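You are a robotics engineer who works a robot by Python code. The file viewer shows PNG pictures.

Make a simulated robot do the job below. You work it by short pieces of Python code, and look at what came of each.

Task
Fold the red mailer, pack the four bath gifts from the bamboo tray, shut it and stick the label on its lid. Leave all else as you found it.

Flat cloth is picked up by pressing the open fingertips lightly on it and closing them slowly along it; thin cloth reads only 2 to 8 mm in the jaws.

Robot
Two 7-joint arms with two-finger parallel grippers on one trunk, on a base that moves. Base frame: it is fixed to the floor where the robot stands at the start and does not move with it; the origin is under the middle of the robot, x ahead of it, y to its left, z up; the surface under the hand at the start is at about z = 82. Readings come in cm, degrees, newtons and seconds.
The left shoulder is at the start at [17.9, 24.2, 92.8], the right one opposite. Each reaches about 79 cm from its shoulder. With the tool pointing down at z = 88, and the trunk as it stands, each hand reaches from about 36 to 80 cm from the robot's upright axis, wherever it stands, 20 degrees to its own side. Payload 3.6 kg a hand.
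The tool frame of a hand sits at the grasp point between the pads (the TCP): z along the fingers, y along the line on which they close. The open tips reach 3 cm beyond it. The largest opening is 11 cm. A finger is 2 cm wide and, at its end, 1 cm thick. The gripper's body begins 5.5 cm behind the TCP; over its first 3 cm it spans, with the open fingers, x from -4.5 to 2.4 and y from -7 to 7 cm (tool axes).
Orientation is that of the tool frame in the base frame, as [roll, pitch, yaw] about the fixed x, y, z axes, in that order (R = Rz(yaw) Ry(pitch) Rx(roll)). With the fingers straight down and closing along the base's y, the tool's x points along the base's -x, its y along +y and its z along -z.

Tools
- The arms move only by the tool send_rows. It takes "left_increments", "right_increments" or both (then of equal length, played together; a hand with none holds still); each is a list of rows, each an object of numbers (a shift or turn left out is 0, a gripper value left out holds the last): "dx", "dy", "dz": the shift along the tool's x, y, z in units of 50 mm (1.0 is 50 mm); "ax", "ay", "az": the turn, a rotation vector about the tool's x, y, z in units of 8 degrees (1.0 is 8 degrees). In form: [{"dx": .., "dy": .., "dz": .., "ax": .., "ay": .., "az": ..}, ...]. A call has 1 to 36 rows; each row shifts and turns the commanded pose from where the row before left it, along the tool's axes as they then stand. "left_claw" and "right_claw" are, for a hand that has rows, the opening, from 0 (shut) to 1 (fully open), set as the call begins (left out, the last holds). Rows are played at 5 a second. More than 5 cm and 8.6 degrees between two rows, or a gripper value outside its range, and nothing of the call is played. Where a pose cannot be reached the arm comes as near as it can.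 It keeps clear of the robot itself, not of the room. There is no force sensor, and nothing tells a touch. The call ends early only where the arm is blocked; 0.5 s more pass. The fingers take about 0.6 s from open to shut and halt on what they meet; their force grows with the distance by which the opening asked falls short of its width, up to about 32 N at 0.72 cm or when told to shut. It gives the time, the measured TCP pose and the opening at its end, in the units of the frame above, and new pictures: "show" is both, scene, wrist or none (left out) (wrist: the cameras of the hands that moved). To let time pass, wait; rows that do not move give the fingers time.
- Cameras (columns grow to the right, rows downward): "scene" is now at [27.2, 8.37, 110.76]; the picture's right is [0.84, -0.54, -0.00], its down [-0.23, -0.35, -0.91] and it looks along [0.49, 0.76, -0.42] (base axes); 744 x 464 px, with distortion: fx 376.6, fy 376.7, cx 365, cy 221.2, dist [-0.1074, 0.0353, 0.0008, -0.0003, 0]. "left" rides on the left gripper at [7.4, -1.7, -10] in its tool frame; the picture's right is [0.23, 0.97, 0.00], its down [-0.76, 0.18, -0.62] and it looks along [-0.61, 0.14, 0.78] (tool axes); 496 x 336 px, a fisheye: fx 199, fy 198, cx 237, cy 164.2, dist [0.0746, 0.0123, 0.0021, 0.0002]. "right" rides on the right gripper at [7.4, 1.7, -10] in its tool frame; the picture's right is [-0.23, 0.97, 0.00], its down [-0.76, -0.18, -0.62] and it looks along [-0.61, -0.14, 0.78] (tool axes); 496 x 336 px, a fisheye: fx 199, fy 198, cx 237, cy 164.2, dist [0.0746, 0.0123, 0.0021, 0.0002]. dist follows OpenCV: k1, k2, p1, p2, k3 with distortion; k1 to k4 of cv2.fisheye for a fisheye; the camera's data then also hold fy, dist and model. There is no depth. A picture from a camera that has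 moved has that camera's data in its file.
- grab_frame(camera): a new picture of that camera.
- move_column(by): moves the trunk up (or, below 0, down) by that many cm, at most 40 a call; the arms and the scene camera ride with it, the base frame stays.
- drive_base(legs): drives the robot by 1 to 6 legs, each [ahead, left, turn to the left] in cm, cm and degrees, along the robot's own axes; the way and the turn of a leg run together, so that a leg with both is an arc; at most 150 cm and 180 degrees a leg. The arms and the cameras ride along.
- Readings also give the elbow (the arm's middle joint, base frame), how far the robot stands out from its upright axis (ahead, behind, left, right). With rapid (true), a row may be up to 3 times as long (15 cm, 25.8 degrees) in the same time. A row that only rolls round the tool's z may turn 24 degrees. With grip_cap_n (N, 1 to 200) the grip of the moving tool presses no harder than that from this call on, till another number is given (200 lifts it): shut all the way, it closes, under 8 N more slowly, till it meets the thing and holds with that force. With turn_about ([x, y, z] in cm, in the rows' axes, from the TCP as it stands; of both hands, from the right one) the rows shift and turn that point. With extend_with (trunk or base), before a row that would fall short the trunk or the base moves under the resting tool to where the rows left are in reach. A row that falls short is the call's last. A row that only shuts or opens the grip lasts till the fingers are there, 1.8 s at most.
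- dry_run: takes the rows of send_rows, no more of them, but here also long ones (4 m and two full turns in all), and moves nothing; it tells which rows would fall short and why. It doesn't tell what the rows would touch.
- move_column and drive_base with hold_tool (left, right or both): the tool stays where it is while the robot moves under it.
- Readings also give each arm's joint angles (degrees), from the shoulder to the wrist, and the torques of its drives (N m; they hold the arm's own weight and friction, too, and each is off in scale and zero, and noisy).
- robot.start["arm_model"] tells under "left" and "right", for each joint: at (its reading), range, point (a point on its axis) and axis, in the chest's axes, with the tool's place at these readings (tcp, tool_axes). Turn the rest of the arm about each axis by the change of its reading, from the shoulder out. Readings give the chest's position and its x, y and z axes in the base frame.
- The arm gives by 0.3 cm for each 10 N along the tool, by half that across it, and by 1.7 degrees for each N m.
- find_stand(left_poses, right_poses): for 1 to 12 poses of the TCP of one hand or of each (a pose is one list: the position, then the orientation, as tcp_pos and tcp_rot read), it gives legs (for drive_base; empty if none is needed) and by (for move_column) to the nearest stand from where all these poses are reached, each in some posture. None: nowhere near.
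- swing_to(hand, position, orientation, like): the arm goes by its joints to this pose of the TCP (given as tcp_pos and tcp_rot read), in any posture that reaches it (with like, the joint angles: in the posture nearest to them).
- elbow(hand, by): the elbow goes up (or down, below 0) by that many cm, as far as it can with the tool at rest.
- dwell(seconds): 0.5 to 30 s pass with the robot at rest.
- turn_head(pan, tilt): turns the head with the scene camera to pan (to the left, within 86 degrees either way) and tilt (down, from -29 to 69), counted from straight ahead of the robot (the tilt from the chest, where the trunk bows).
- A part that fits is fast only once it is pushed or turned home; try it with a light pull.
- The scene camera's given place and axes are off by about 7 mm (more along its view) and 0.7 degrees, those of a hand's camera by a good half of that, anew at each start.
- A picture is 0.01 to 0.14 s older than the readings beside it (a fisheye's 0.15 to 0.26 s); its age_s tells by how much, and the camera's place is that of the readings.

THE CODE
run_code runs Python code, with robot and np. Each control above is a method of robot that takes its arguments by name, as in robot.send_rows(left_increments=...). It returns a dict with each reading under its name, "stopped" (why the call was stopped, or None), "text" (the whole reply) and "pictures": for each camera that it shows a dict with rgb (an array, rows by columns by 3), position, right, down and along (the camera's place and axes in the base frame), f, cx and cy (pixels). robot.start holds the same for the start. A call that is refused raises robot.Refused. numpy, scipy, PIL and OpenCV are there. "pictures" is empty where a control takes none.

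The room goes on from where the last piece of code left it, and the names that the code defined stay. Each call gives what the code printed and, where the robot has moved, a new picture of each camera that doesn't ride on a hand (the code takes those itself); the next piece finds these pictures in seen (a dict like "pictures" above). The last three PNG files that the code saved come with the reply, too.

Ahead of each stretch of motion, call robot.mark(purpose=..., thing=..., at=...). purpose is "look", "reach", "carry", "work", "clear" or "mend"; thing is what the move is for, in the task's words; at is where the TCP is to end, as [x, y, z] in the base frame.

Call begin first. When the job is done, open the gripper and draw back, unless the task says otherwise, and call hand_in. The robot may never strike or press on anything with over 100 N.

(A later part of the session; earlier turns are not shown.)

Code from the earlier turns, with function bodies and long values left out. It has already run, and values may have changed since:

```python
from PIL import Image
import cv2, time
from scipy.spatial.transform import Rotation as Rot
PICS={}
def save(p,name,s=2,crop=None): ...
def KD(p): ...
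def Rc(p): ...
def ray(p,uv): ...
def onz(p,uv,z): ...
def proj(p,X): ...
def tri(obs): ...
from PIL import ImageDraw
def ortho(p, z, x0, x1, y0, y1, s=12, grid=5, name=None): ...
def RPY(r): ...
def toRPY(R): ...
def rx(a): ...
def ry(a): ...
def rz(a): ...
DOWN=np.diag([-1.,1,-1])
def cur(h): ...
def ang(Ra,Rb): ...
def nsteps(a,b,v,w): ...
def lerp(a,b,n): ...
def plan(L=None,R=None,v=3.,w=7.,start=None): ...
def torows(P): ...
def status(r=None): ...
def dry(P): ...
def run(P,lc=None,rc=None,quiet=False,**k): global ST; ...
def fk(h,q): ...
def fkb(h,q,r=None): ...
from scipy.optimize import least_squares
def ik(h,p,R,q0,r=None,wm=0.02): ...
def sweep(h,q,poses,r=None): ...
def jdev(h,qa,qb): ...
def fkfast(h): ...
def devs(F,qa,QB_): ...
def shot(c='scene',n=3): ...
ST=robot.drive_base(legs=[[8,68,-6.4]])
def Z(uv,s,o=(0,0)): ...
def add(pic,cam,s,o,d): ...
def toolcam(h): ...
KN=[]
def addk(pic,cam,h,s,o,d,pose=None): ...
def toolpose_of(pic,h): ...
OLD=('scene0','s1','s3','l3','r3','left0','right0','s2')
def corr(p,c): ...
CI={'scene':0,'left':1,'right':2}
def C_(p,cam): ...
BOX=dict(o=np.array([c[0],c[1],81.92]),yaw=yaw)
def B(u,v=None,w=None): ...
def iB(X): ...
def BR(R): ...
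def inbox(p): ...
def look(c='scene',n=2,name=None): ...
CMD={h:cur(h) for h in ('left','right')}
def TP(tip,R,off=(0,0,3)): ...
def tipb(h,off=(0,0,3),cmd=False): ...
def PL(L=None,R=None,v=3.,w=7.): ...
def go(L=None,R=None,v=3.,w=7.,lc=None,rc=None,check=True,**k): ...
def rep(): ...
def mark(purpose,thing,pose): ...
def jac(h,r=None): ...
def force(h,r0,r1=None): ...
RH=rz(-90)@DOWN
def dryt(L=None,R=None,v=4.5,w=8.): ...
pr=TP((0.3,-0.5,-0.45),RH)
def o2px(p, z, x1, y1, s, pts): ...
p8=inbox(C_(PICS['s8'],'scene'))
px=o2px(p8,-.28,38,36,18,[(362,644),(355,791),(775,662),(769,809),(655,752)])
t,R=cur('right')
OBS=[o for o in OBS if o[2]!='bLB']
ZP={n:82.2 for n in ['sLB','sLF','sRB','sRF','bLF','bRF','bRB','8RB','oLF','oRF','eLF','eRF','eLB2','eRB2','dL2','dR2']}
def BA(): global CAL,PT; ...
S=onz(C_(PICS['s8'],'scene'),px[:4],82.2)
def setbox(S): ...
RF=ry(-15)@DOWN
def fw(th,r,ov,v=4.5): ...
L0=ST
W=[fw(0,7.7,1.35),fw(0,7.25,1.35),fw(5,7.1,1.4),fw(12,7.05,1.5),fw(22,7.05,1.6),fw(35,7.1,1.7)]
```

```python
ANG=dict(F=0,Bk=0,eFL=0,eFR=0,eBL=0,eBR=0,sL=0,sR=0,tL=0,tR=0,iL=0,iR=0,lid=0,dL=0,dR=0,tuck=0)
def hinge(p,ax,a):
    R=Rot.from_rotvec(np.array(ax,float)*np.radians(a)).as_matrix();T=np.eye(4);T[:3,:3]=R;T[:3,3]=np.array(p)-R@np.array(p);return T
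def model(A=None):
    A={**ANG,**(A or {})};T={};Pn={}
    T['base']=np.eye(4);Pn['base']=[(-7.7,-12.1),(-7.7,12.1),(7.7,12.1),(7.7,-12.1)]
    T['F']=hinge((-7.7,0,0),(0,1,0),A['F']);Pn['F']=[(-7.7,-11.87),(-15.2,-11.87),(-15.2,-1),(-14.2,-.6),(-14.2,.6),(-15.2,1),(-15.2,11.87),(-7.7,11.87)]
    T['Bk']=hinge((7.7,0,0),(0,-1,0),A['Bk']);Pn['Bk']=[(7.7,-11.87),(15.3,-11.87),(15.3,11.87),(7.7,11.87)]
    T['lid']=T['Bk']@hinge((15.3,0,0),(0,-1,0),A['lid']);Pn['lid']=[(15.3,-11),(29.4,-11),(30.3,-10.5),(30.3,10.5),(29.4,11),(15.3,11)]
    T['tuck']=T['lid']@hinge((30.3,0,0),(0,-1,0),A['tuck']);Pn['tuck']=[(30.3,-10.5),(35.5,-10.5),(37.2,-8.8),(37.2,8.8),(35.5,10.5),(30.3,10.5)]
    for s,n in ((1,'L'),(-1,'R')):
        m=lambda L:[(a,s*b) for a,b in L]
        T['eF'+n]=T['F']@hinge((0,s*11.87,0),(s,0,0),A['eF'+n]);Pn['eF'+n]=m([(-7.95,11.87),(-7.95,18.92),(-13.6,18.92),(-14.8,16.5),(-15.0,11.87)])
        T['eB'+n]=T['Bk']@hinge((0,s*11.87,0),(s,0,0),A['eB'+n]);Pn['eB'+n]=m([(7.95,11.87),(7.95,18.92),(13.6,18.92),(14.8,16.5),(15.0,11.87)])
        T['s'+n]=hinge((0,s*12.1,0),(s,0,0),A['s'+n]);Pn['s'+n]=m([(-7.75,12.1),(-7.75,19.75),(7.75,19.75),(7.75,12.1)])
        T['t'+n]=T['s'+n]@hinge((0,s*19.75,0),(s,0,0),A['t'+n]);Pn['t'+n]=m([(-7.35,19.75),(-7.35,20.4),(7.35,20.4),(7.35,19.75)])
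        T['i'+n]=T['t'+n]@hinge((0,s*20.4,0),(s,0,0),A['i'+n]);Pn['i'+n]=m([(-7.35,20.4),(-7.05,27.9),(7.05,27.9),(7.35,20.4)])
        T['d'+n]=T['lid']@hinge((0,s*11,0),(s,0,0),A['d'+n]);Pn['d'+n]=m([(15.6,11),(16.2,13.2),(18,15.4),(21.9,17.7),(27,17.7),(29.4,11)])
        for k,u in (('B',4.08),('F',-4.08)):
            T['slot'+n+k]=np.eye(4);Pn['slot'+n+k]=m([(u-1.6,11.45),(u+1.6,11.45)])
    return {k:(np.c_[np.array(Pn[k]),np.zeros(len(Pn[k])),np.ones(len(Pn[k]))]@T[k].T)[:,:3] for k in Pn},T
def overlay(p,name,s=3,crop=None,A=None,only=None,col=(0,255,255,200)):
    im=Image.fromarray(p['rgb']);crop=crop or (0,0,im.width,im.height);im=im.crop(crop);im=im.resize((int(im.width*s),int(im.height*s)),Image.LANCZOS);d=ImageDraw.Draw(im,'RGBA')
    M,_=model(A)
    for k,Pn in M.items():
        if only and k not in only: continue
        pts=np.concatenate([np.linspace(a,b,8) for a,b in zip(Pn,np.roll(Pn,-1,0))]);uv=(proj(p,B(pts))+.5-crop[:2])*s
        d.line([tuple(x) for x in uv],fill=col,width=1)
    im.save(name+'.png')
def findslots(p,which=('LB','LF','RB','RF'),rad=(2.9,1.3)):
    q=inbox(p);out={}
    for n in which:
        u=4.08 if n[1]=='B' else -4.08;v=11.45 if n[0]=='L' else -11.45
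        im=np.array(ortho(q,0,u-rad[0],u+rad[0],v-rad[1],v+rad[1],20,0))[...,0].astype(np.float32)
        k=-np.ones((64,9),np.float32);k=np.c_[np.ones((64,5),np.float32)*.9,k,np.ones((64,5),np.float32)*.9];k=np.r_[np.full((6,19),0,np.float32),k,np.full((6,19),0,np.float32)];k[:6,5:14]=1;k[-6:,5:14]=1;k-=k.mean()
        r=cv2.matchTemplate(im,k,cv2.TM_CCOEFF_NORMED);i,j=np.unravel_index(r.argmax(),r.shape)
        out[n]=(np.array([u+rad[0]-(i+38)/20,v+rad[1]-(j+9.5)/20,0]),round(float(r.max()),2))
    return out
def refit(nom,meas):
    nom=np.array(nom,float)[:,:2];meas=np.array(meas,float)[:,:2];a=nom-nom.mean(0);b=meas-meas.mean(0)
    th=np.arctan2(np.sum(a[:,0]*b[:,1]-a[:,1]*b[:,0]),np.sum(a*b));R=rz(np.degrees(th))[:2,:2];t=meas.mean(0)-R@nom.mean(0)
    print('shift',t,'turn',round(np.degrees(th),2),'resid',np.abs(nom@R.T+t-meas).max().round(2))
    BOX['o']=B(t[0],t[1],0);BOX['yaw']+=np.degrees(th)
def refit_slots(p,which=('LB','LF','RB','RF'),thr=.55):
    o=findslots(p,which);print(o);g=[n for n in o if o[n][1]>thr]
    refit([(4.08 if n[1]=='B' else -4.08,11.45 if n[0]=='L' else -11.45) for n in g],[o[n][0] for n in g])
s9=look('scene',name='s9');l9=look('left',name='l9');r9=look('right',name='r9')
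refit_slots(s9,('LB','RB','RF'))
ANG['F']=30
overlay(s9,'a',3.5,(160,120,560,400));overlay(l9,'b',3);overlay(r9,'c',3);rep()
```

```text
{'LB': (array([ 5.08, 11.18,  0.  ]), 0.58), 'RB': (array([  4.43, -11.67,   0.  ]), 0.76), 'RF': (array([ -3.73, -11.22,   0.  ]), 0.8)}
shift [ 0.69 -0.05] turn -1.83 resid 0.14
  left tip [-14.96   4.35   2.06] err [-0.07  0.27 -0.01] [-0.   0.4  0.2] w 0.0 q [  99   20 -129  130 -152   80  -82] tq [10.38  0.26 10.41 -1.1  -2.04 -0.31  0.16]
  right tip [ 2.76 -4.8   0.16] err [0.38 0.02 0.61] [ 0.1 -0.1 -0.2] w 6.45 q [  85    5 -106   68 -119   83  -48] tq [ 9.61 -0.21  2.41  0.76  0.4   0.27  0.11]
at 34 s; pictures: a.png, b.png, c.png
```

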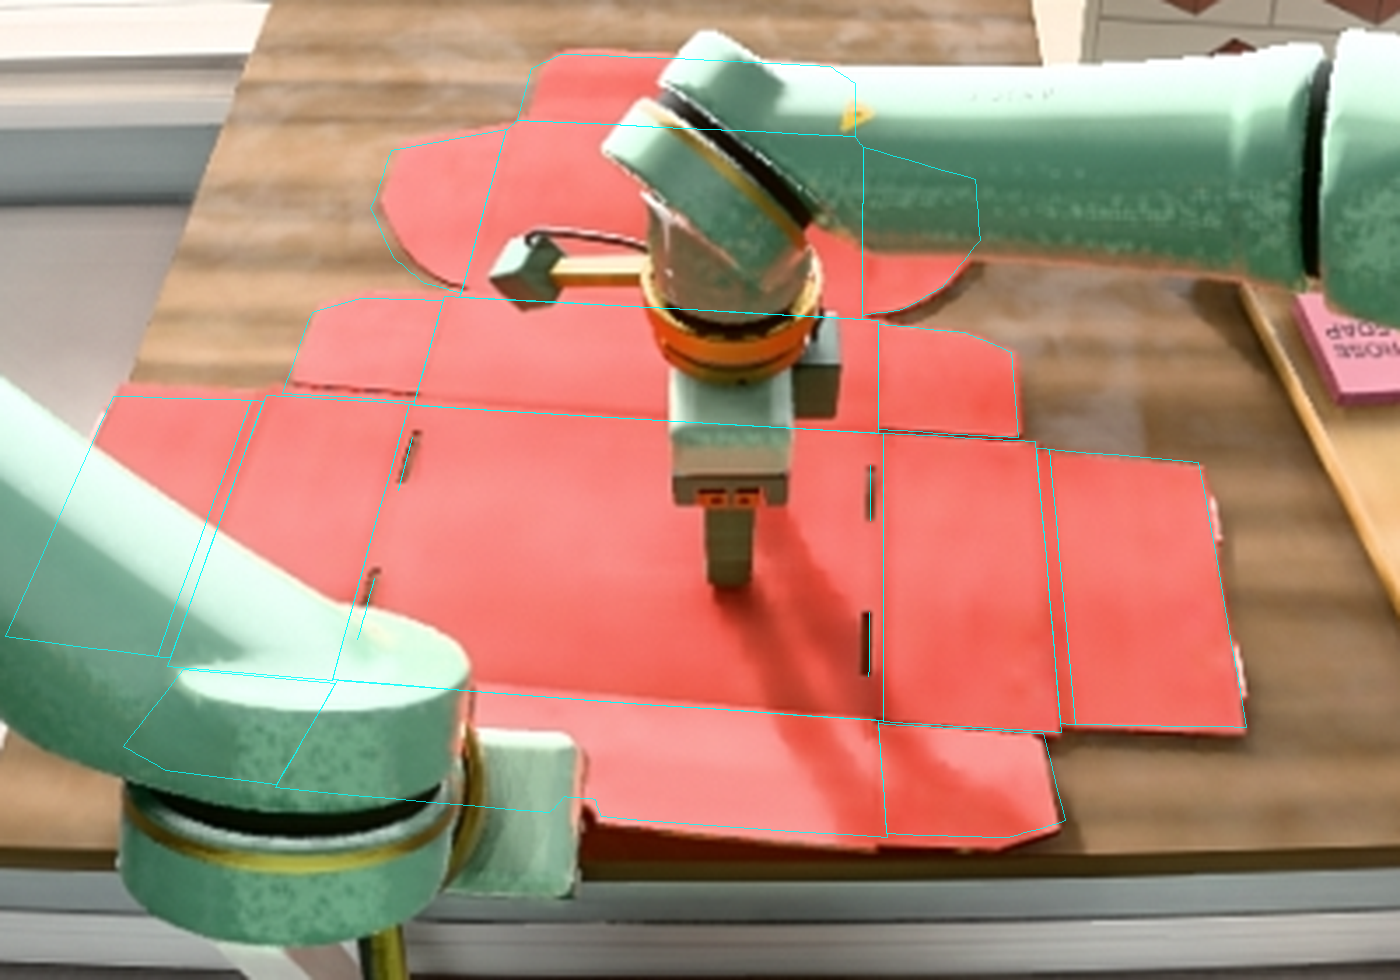

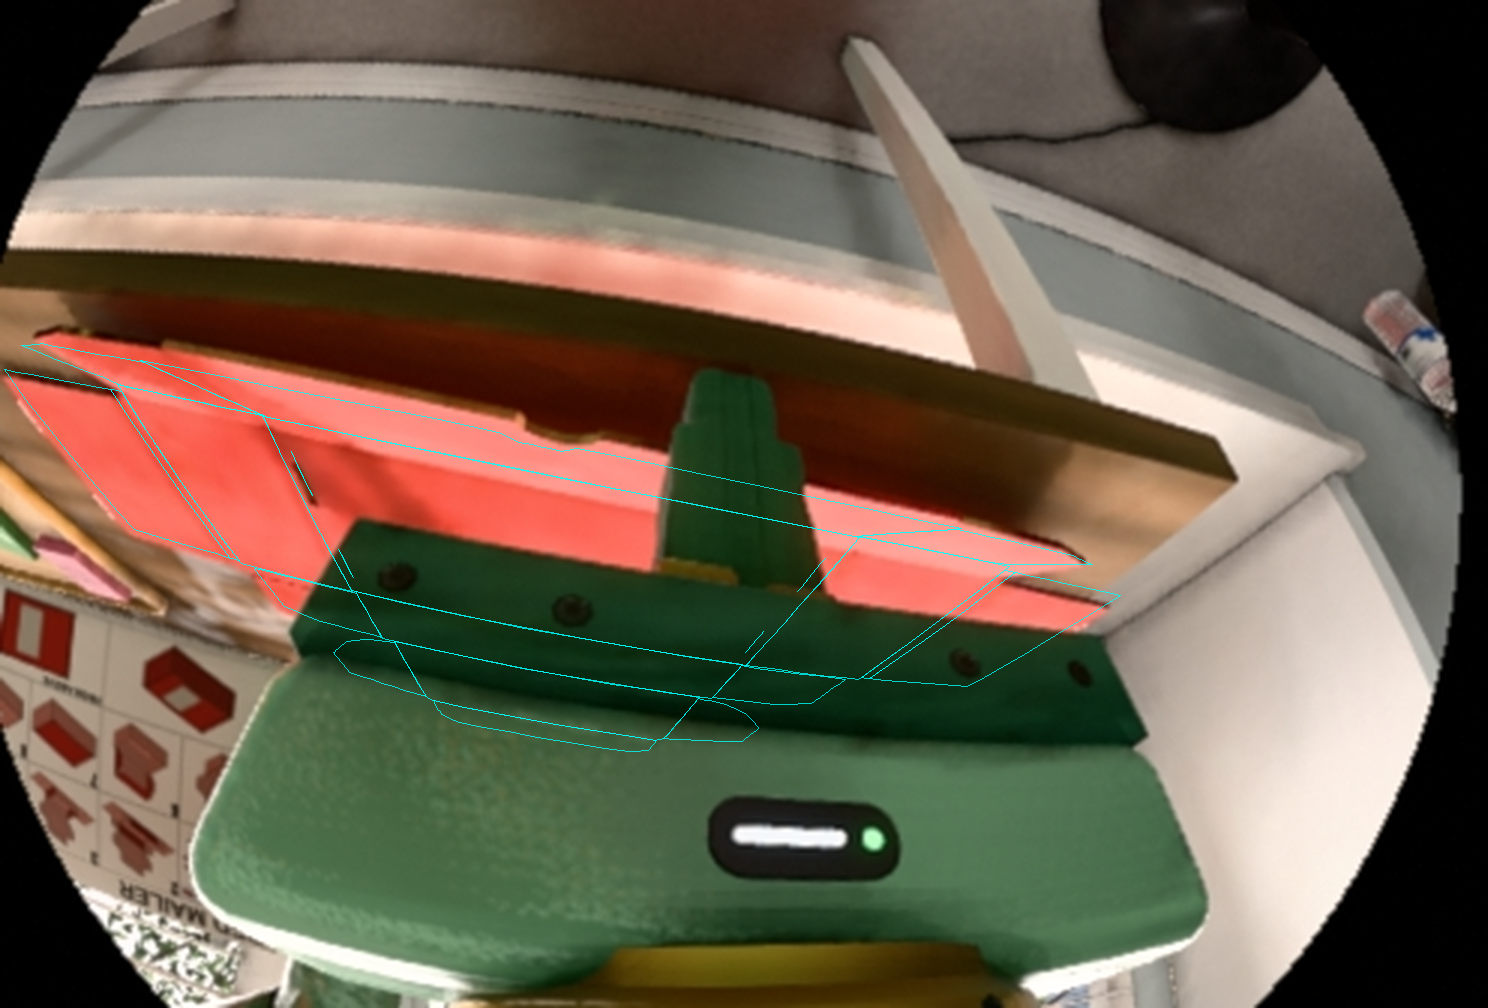

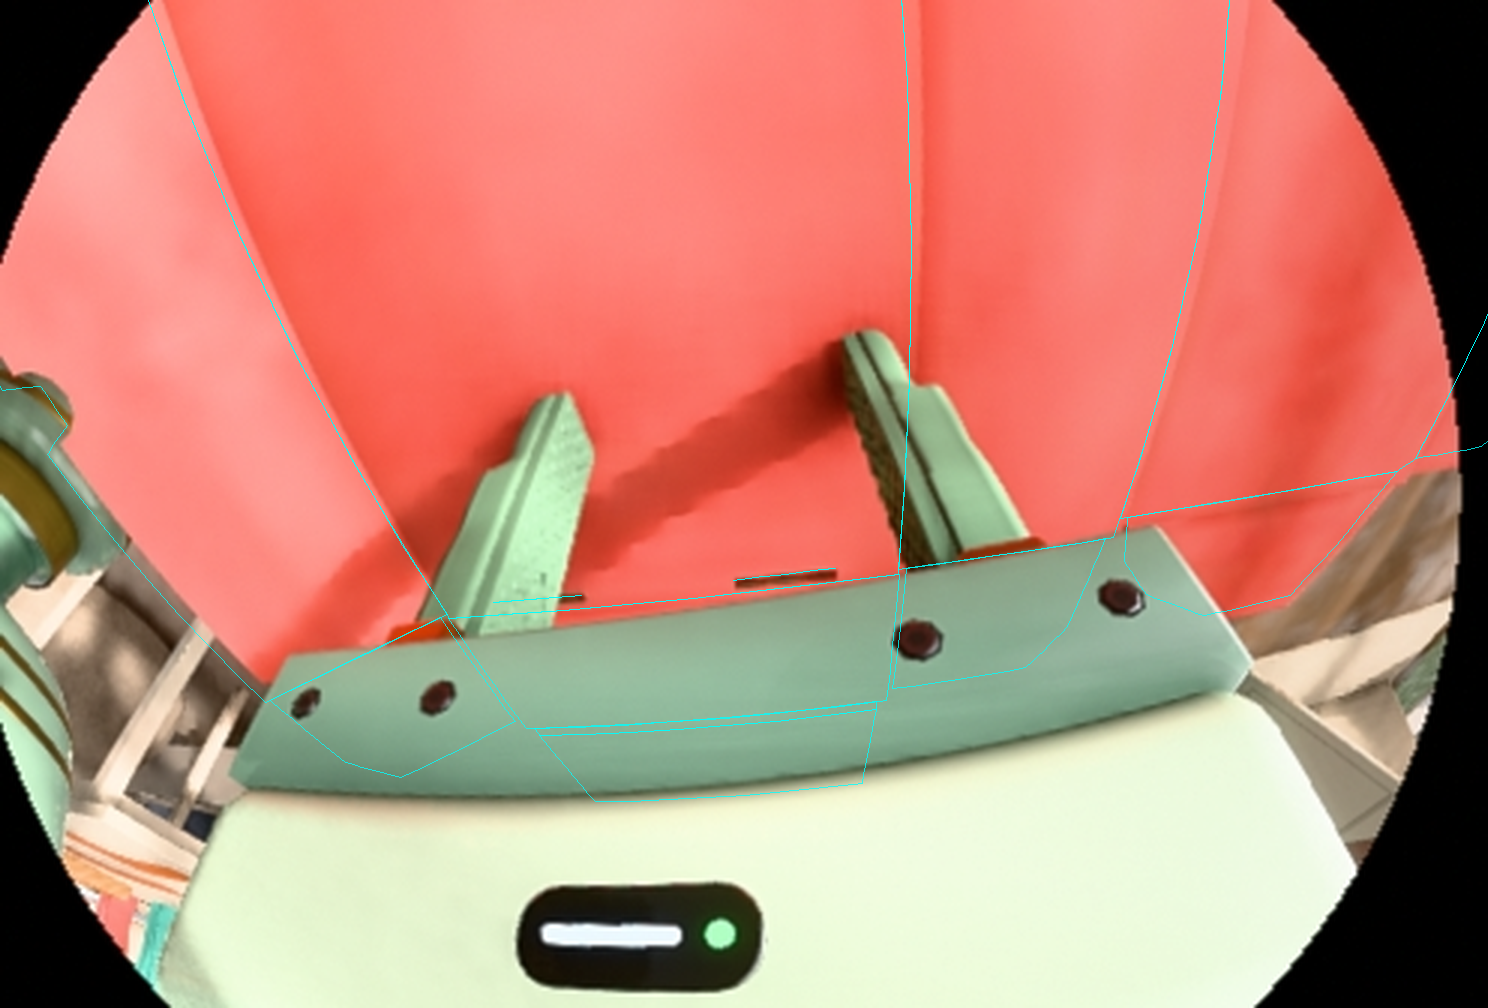

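```python
def nudge(h,d): return (CMD[h][0]+BR(np.eye(3))@np.array(d,float),CMD[h][1])
RF=rz(1.5)@ry(-15)@DOWN
W=[fw(31,7.3,1.1,4),fw(42,7.25,1.2,3.8),fw(55,7.25,1.5,3.6),fw(68,7.3,1.9,3.5),fw(80,5.4,0,3.5),fw(95,5.5,0,3.5),fw(108,5.5,0,3.5),fw(118,5.5,0,3.5)]
mark('work','red mailer front wall',W[-1])
go(W,[nudge('right',(0,0,-.3))],v=[.7,.9,1,1.1,1.1,1.5,1.5,1.5])
print(force('left',L0))
s9=look('scene',name='s10');l9=look('left',name='l10');r9=look('right',name='r10')
refit_slots(s9,('LB','RB','RF'))
ANG['F']=115
overlay(s9,'a',3.5,(160,120,560,400));overlay(l9,'b',3);overlay(r9,'c',3);rep()
```

```text
err right [ 0.38 -0.06  0.91] 0.2
  left tip [-6.16  3.64  4.54] err [-0.07  0.17  0.04] [-0.1  0.1 -0.2] w 0.0 q [ 103   21 -124  116 -136   72  -98] tq [10.47  0.23  9.2  -1.8  -0.93 -0.13  0.12]
  right tip [ 2.77 -4.81  0.16] err [0.38 0.01 0.91] [ 0.1 -0.1 -0.2] w 6.45 q [  85    5 -106   68 -119   83  -48] tq [ 7.59 -0.08  1.26 -0.03  0.29  0.25  0.02]
[-6.54  0.7  -3.16]
{'LB': (array([ 3.08, 10.62,  0.  ]), 0.2), 'RB': (array([  4.08, -11.52,   0.  ]), 0.79), 'RF': (array([ -3.13, -12.22,   0.  ]), 0.35)}
shift [ 0.   -0.07] turn 0.0 resid 0.0
  left tip [-6.16  3.71  4.54] err [-0.07  0.17  0.04] [-0.1  0.1 -0.2] w 0.0 q [ 103   21 -124  116 -136   72  -98] tq [10.47  0.23  9.2  -1.8  -0.93 -0.13  0.12]
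  right tip [ 2.77 -4.74  0.16] err [0.38 0.01 0.91] [ 0.1 -0.1 -0.2] w 6.45 q [  85    5 -106   68 -119   83  -48] tq [ 7.59 -0.08  1.26 -0.03  0.29  0.25  0.02]
at 36 s; pictures: scene, a.png, b.png, c.png
```

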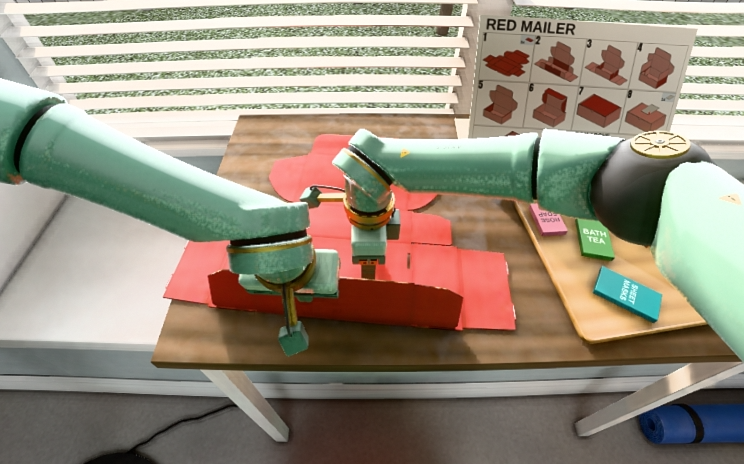

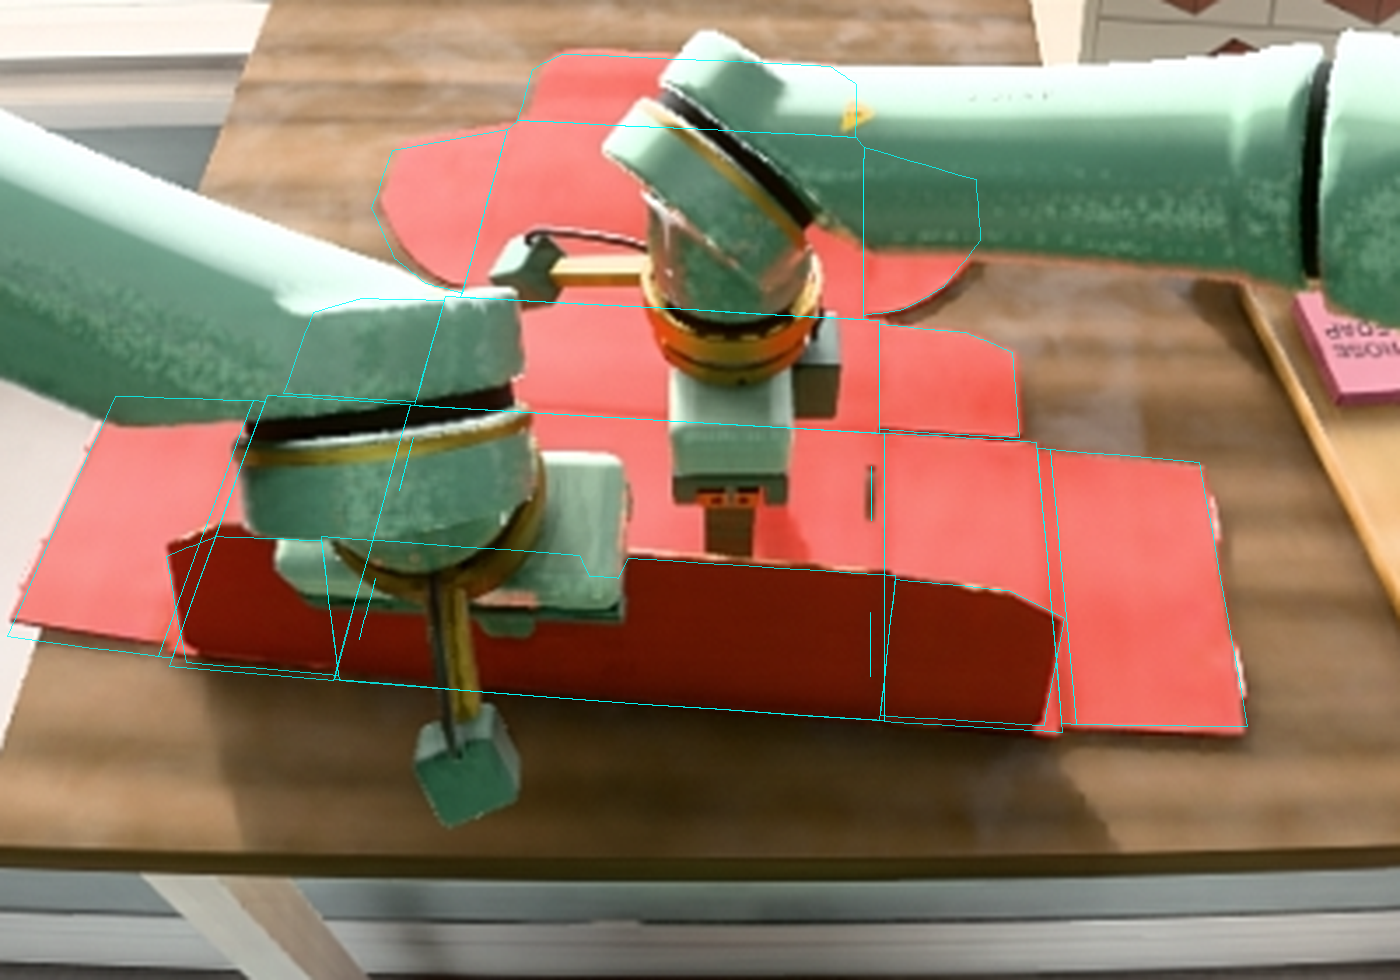

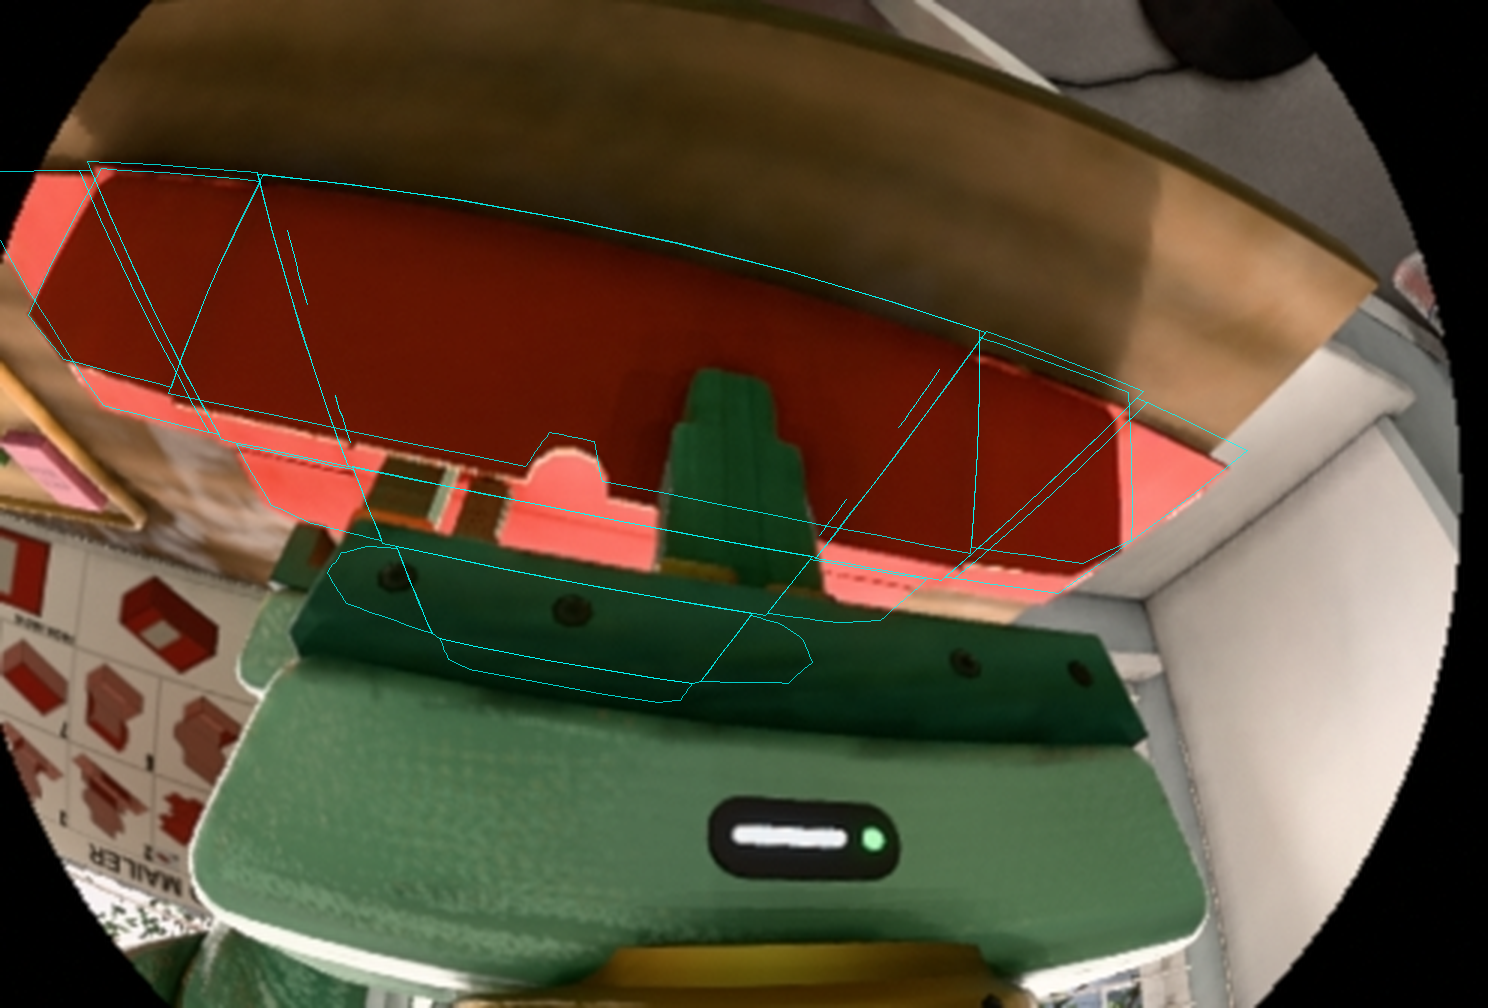

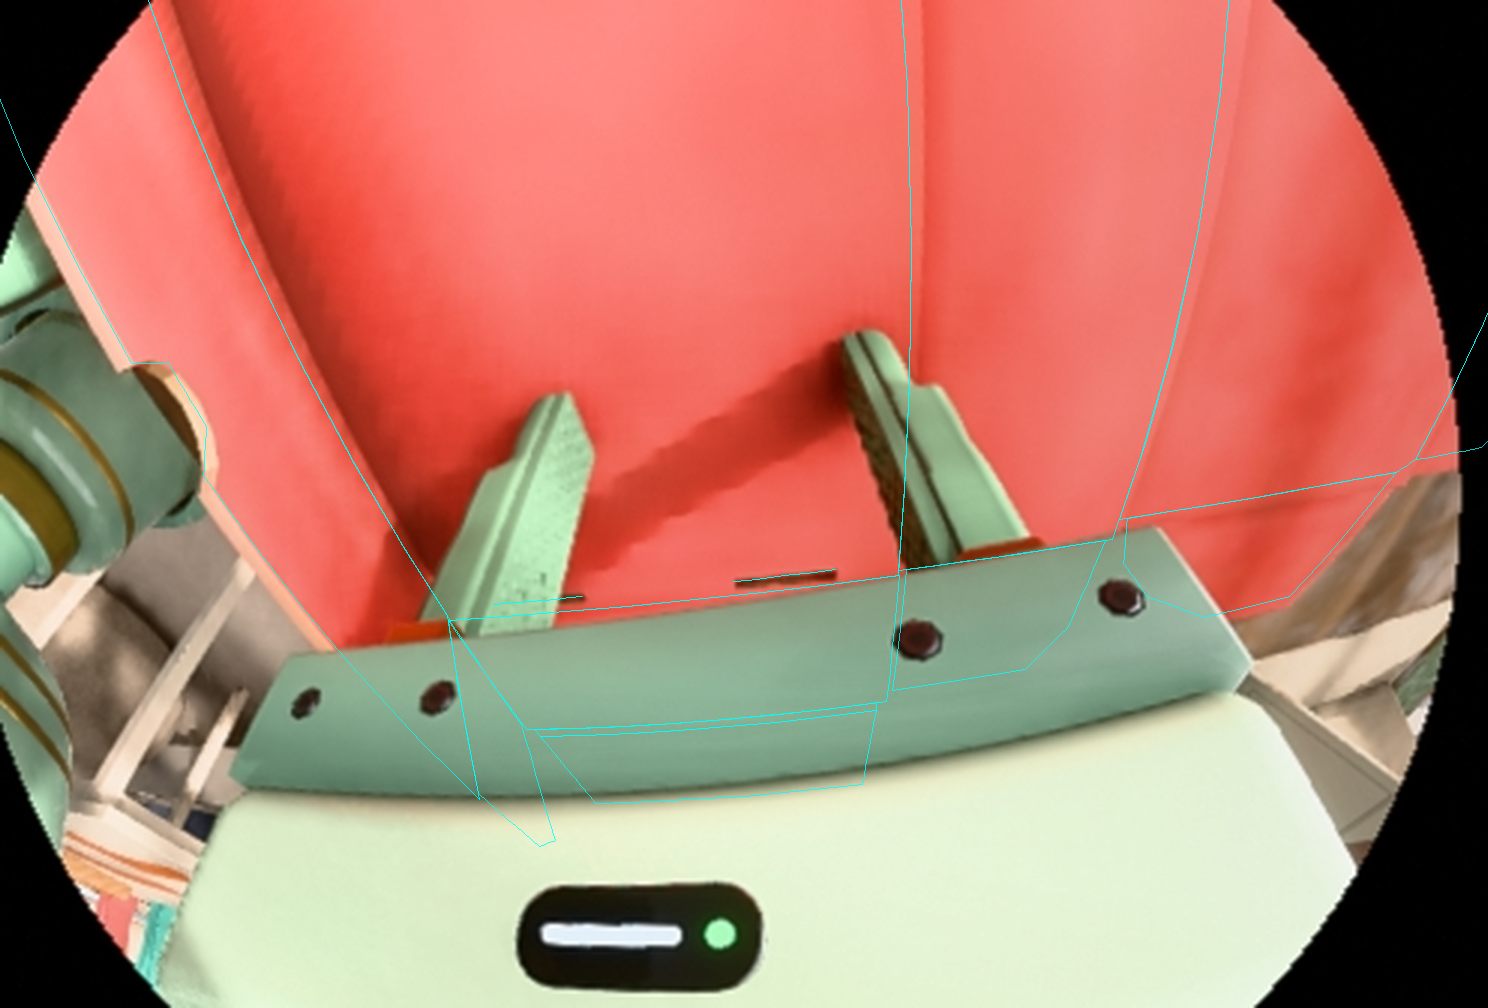

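```python
refit([(4.08,-11.45),(0,25)],[(4.1,-11.45),(0.5,25)])
W=[TP((-9,4.5,4.8),RF),TP((-12,9.5,4.5),RF)]
mark('reach','red mailer front left ear',W[-1])
go(W,None,v=[1.2,2.5])
s9=look('scene',name='s11');l9=look('left',name='l11');r9=look('right',name='r11')
ANG['F']=90
overlay(s9,'a',3.5,(160,120,560,400));overlay(l9,'b',3);overlay(r9,'c',3)
```

```text
shift [0.17 0.03] turn -0.75 resid 0.03
  left tip [-11.91   9.6    4.58] err [0.09 0.11 0.08] [-0.2 -0.   0.1] w 0.0 q [ 106   33 -131  132 -147   73  -93] tq [ 8.4  -0.86  8.13 -0.49 -0.25 -0.06  0.07]
  right tip [ 2.66 -4.73  0.16] err [0.38 0.01 0.91] [ 0.2 -0.1 -0.2] w 6.47 q [  85    5 -106   68 -119   83  -48] tq [ 7.95  0.21  1.23 -0.17  0.12  0.15  0.06]
at 38 s; pictures: scene, a.png, b.png, c.png
```

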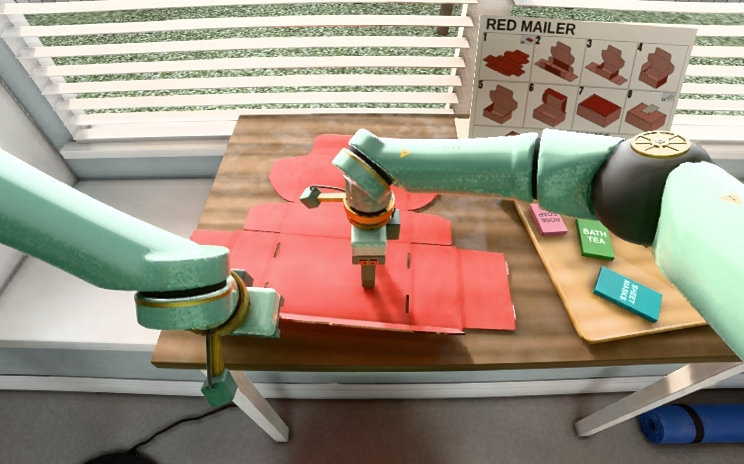

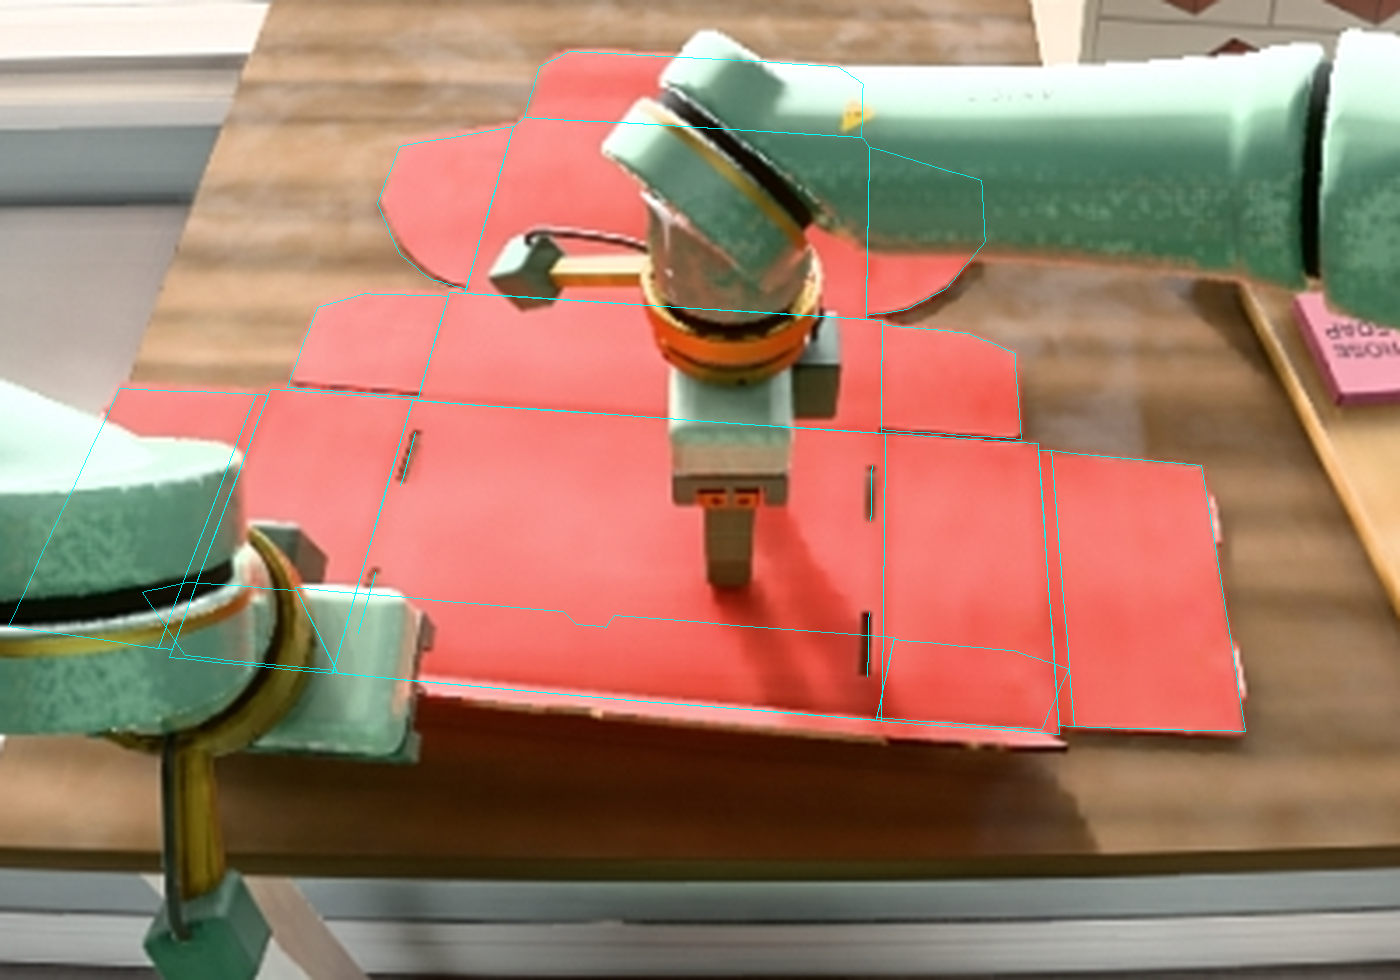

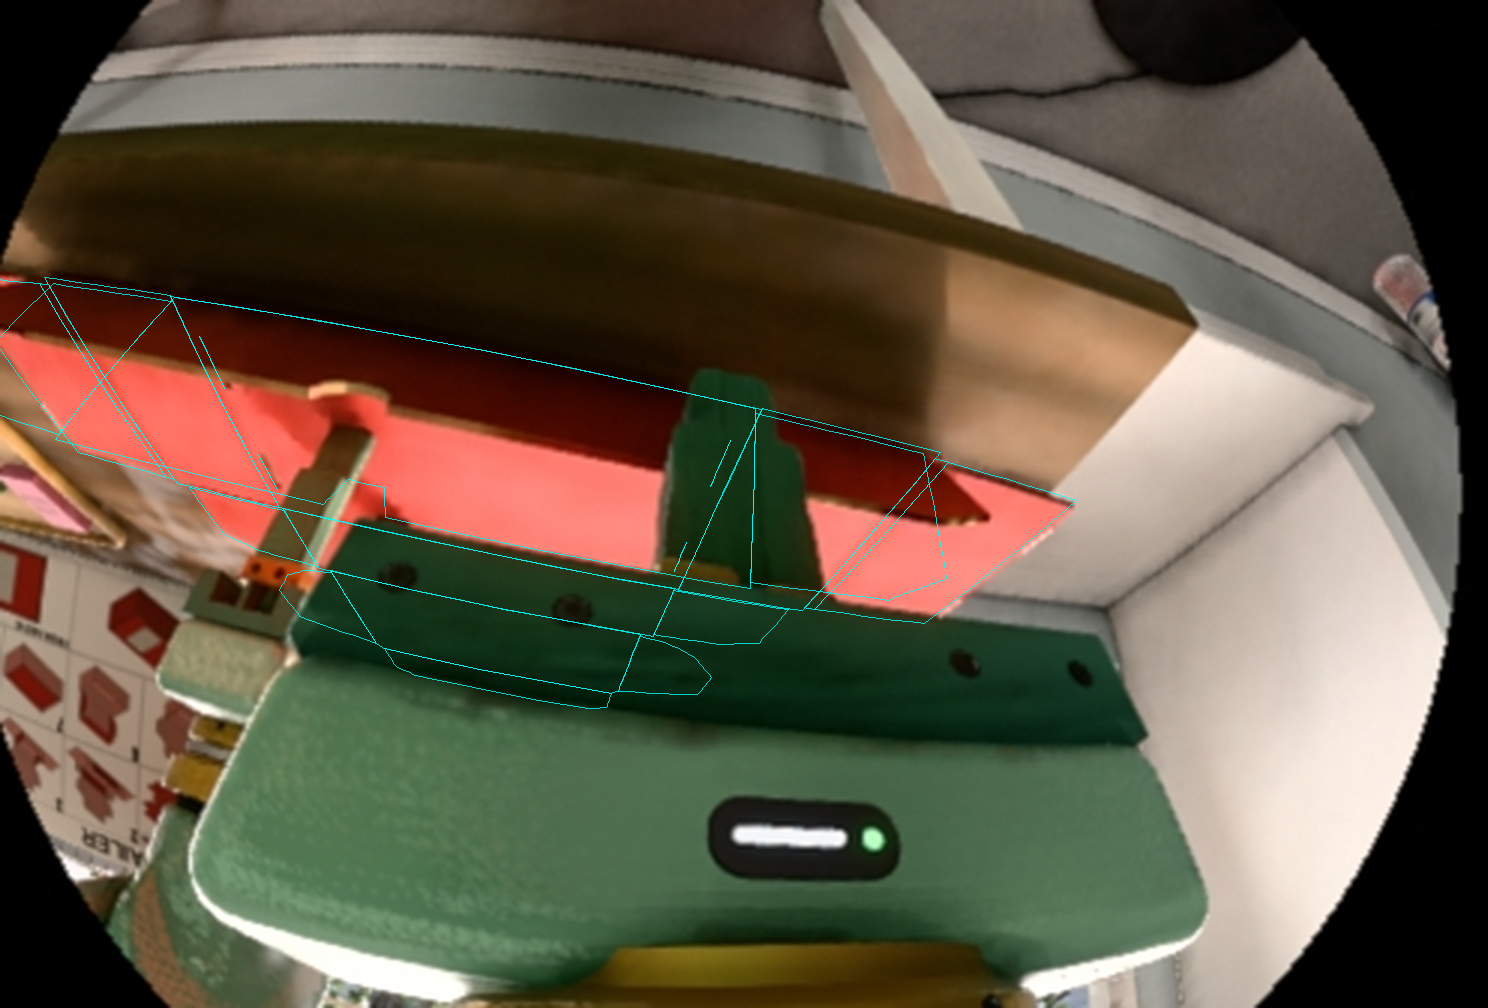

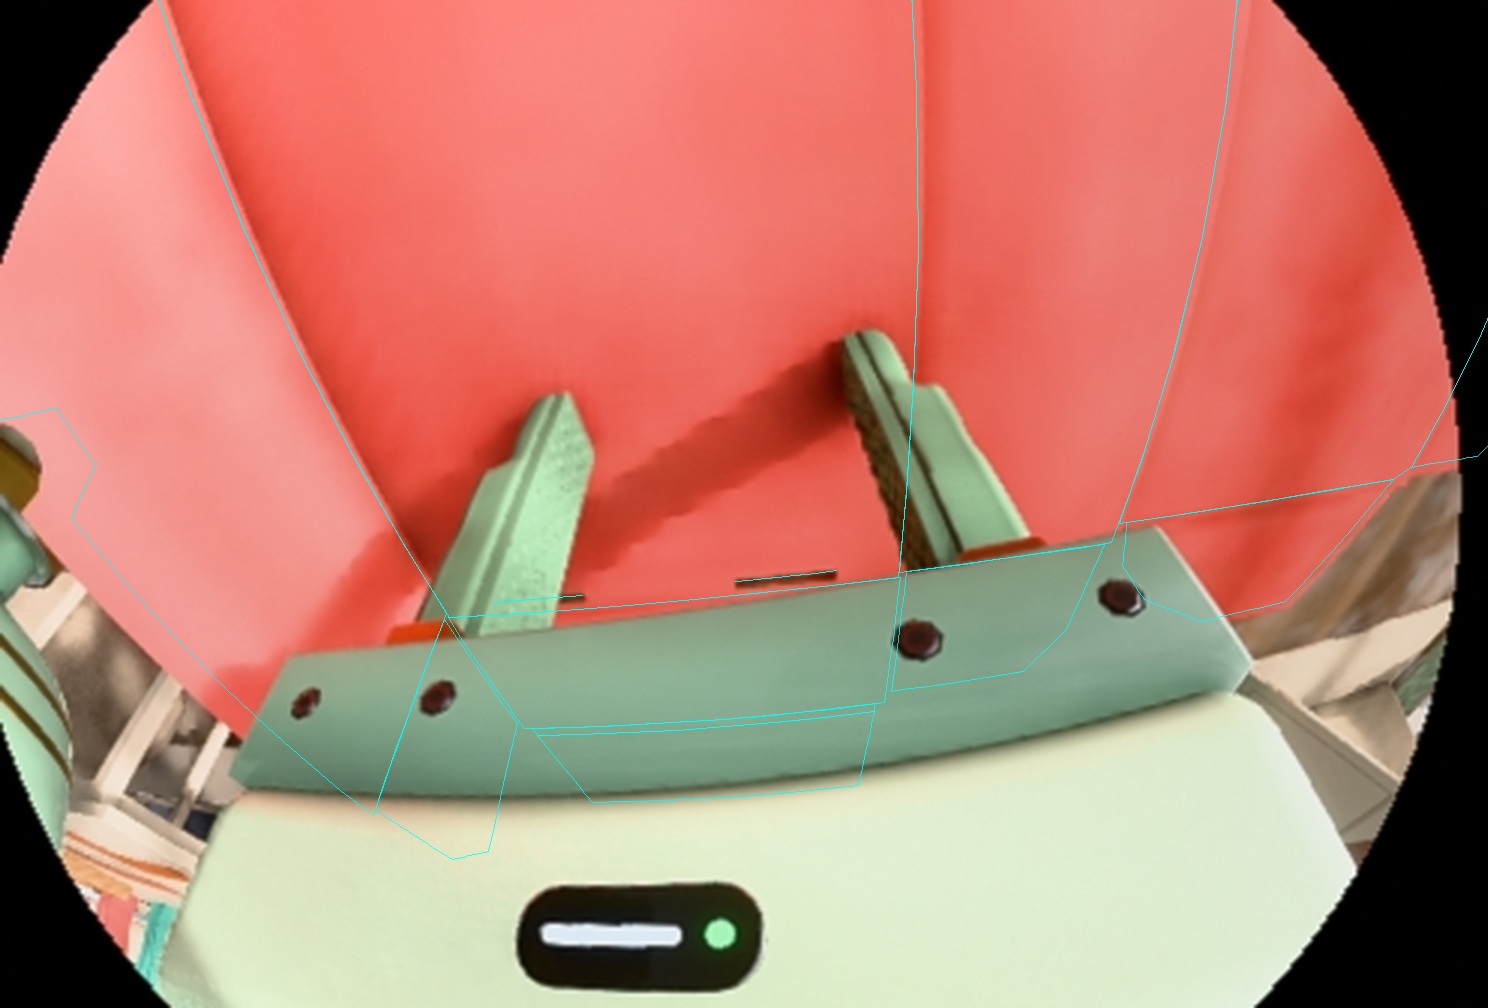

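```python
def fitang(obs,keys,A0=None,pose=False,verbose=True):
    "obs: list of (pic, panel, flat (u,v), pixel)"
    A0={**ANG,**(A0 or {})}
    def f(x):
        A={**A0,**dict(zip(keys,x[:len(keys)]))};_,T=model(A);res=[]
        for p,pan,fl,uv in obs:
            X=(T[pan]@np.array([fl[0],fl[1],fl[2] if len(fl)>2 else 0,1.]))[:3]
            if pose: X=rz(x[-1])@X+[x[-3],x[-2],0]
            res.append(proj(p,B(X))[0]-uv)
        return np.ravel(res)
    s=least_squares(f,[A0[k] for k in keys]+([0,0,0] if pose else []))
    if verbose: print(dict(zip(keys,s.x.round(1))),s.x[len(keys):],'res',np.abs(s.fun).reshape(-1,2).max(1))
    return s.x
o=(160,120)
fitang([(s9,'F',(-15.2,-11.87),Z((886,738),3.5,o)),(s9,'F',(-13.6,-18.92),Z((1067,745),3.5,o)),(l9,'F',(-15.2,1),Z((388,410),3)),(l9,'F',(-15.2,-1),Z((310,398),3)),(l9,'F',(-13.6,18.92),Z((990,520),3))],['F'],dict(F=60))
print(force('left',L0))
save(l9,'a',8,(170,100,340,210))
```

```text
{'F': np.float64(61.3)} [] res [1.37 0.77 5.42 2.68 1.  ]
[-3.5   1.43  0.45]
at 38 s; pictures: a.png
```

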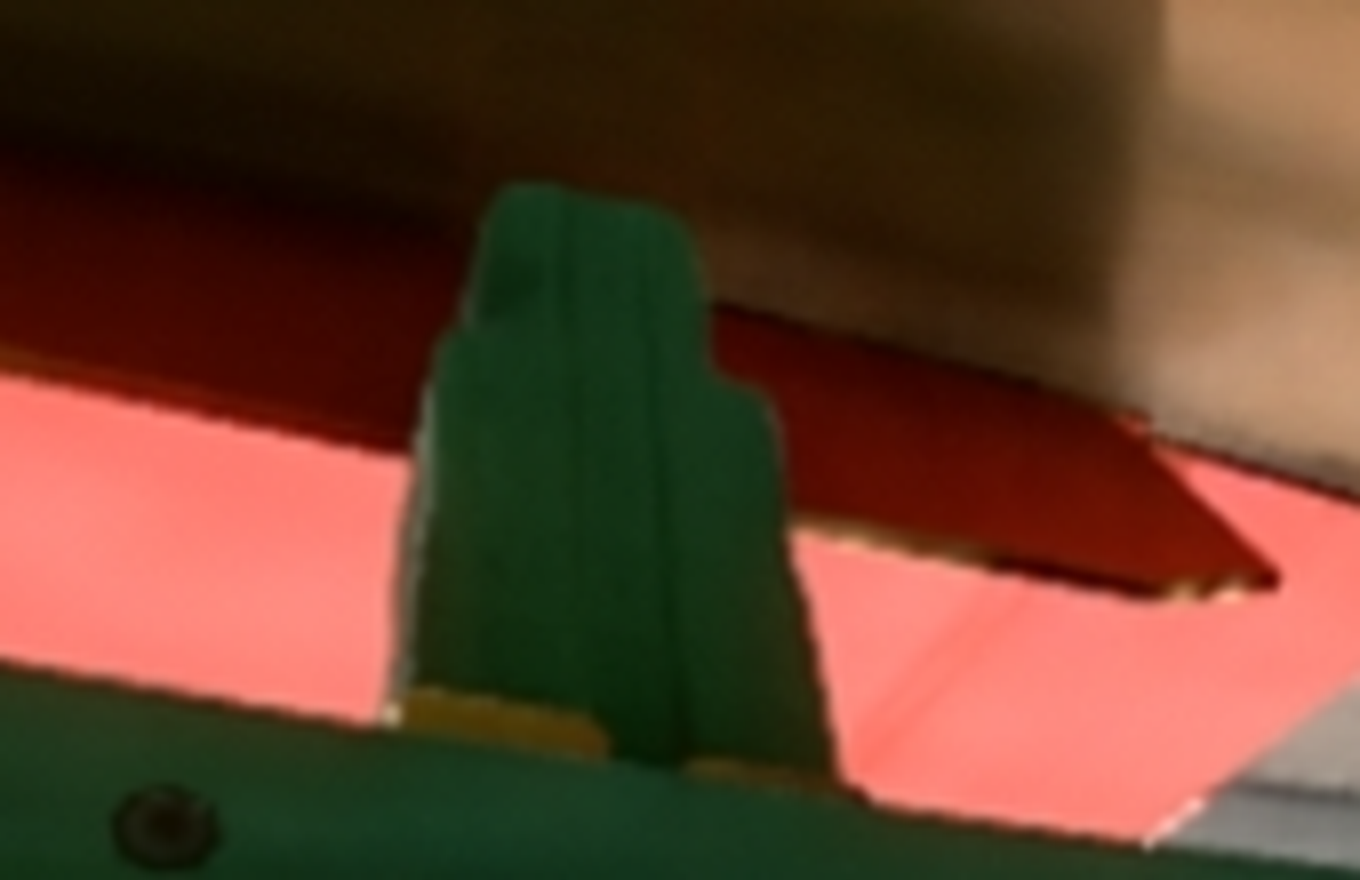

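```python
W=[TP((-14.5,8,2.8),RF)]
mark('look','red mailer front wall',W[-1])
go(W,None,v=1.5)
s9=look('scene',name='s12');l9=look('left',name='l12')
ANG['F']=55
overlay(s9,'a',3.5,(160,120,560,400));overlay(l9,'b',3)
```

```text
left tip [-14.42   8.06   2.92] err [0.08 0.07 0.12] [-0.2 -0.   0.1] w 0.0 q [ 102   29 -131  133 -153   76  -87] tq [ 8.71 -0.14  7.17  0.63 -0.32 -0.05  0.18]
  right tip [ 2.66 -4.73  0.16] err [0.38 0.01 0.91] [ 0.1 -0.1 -0.2] w 6.47 q [  85    5 -106   68 -119   83  -48] tq [ 7.77  0.26  1.23 -0.3   0.15  0.14  0.01]
at 39 s; pictures: scene, a.png, b.png
```

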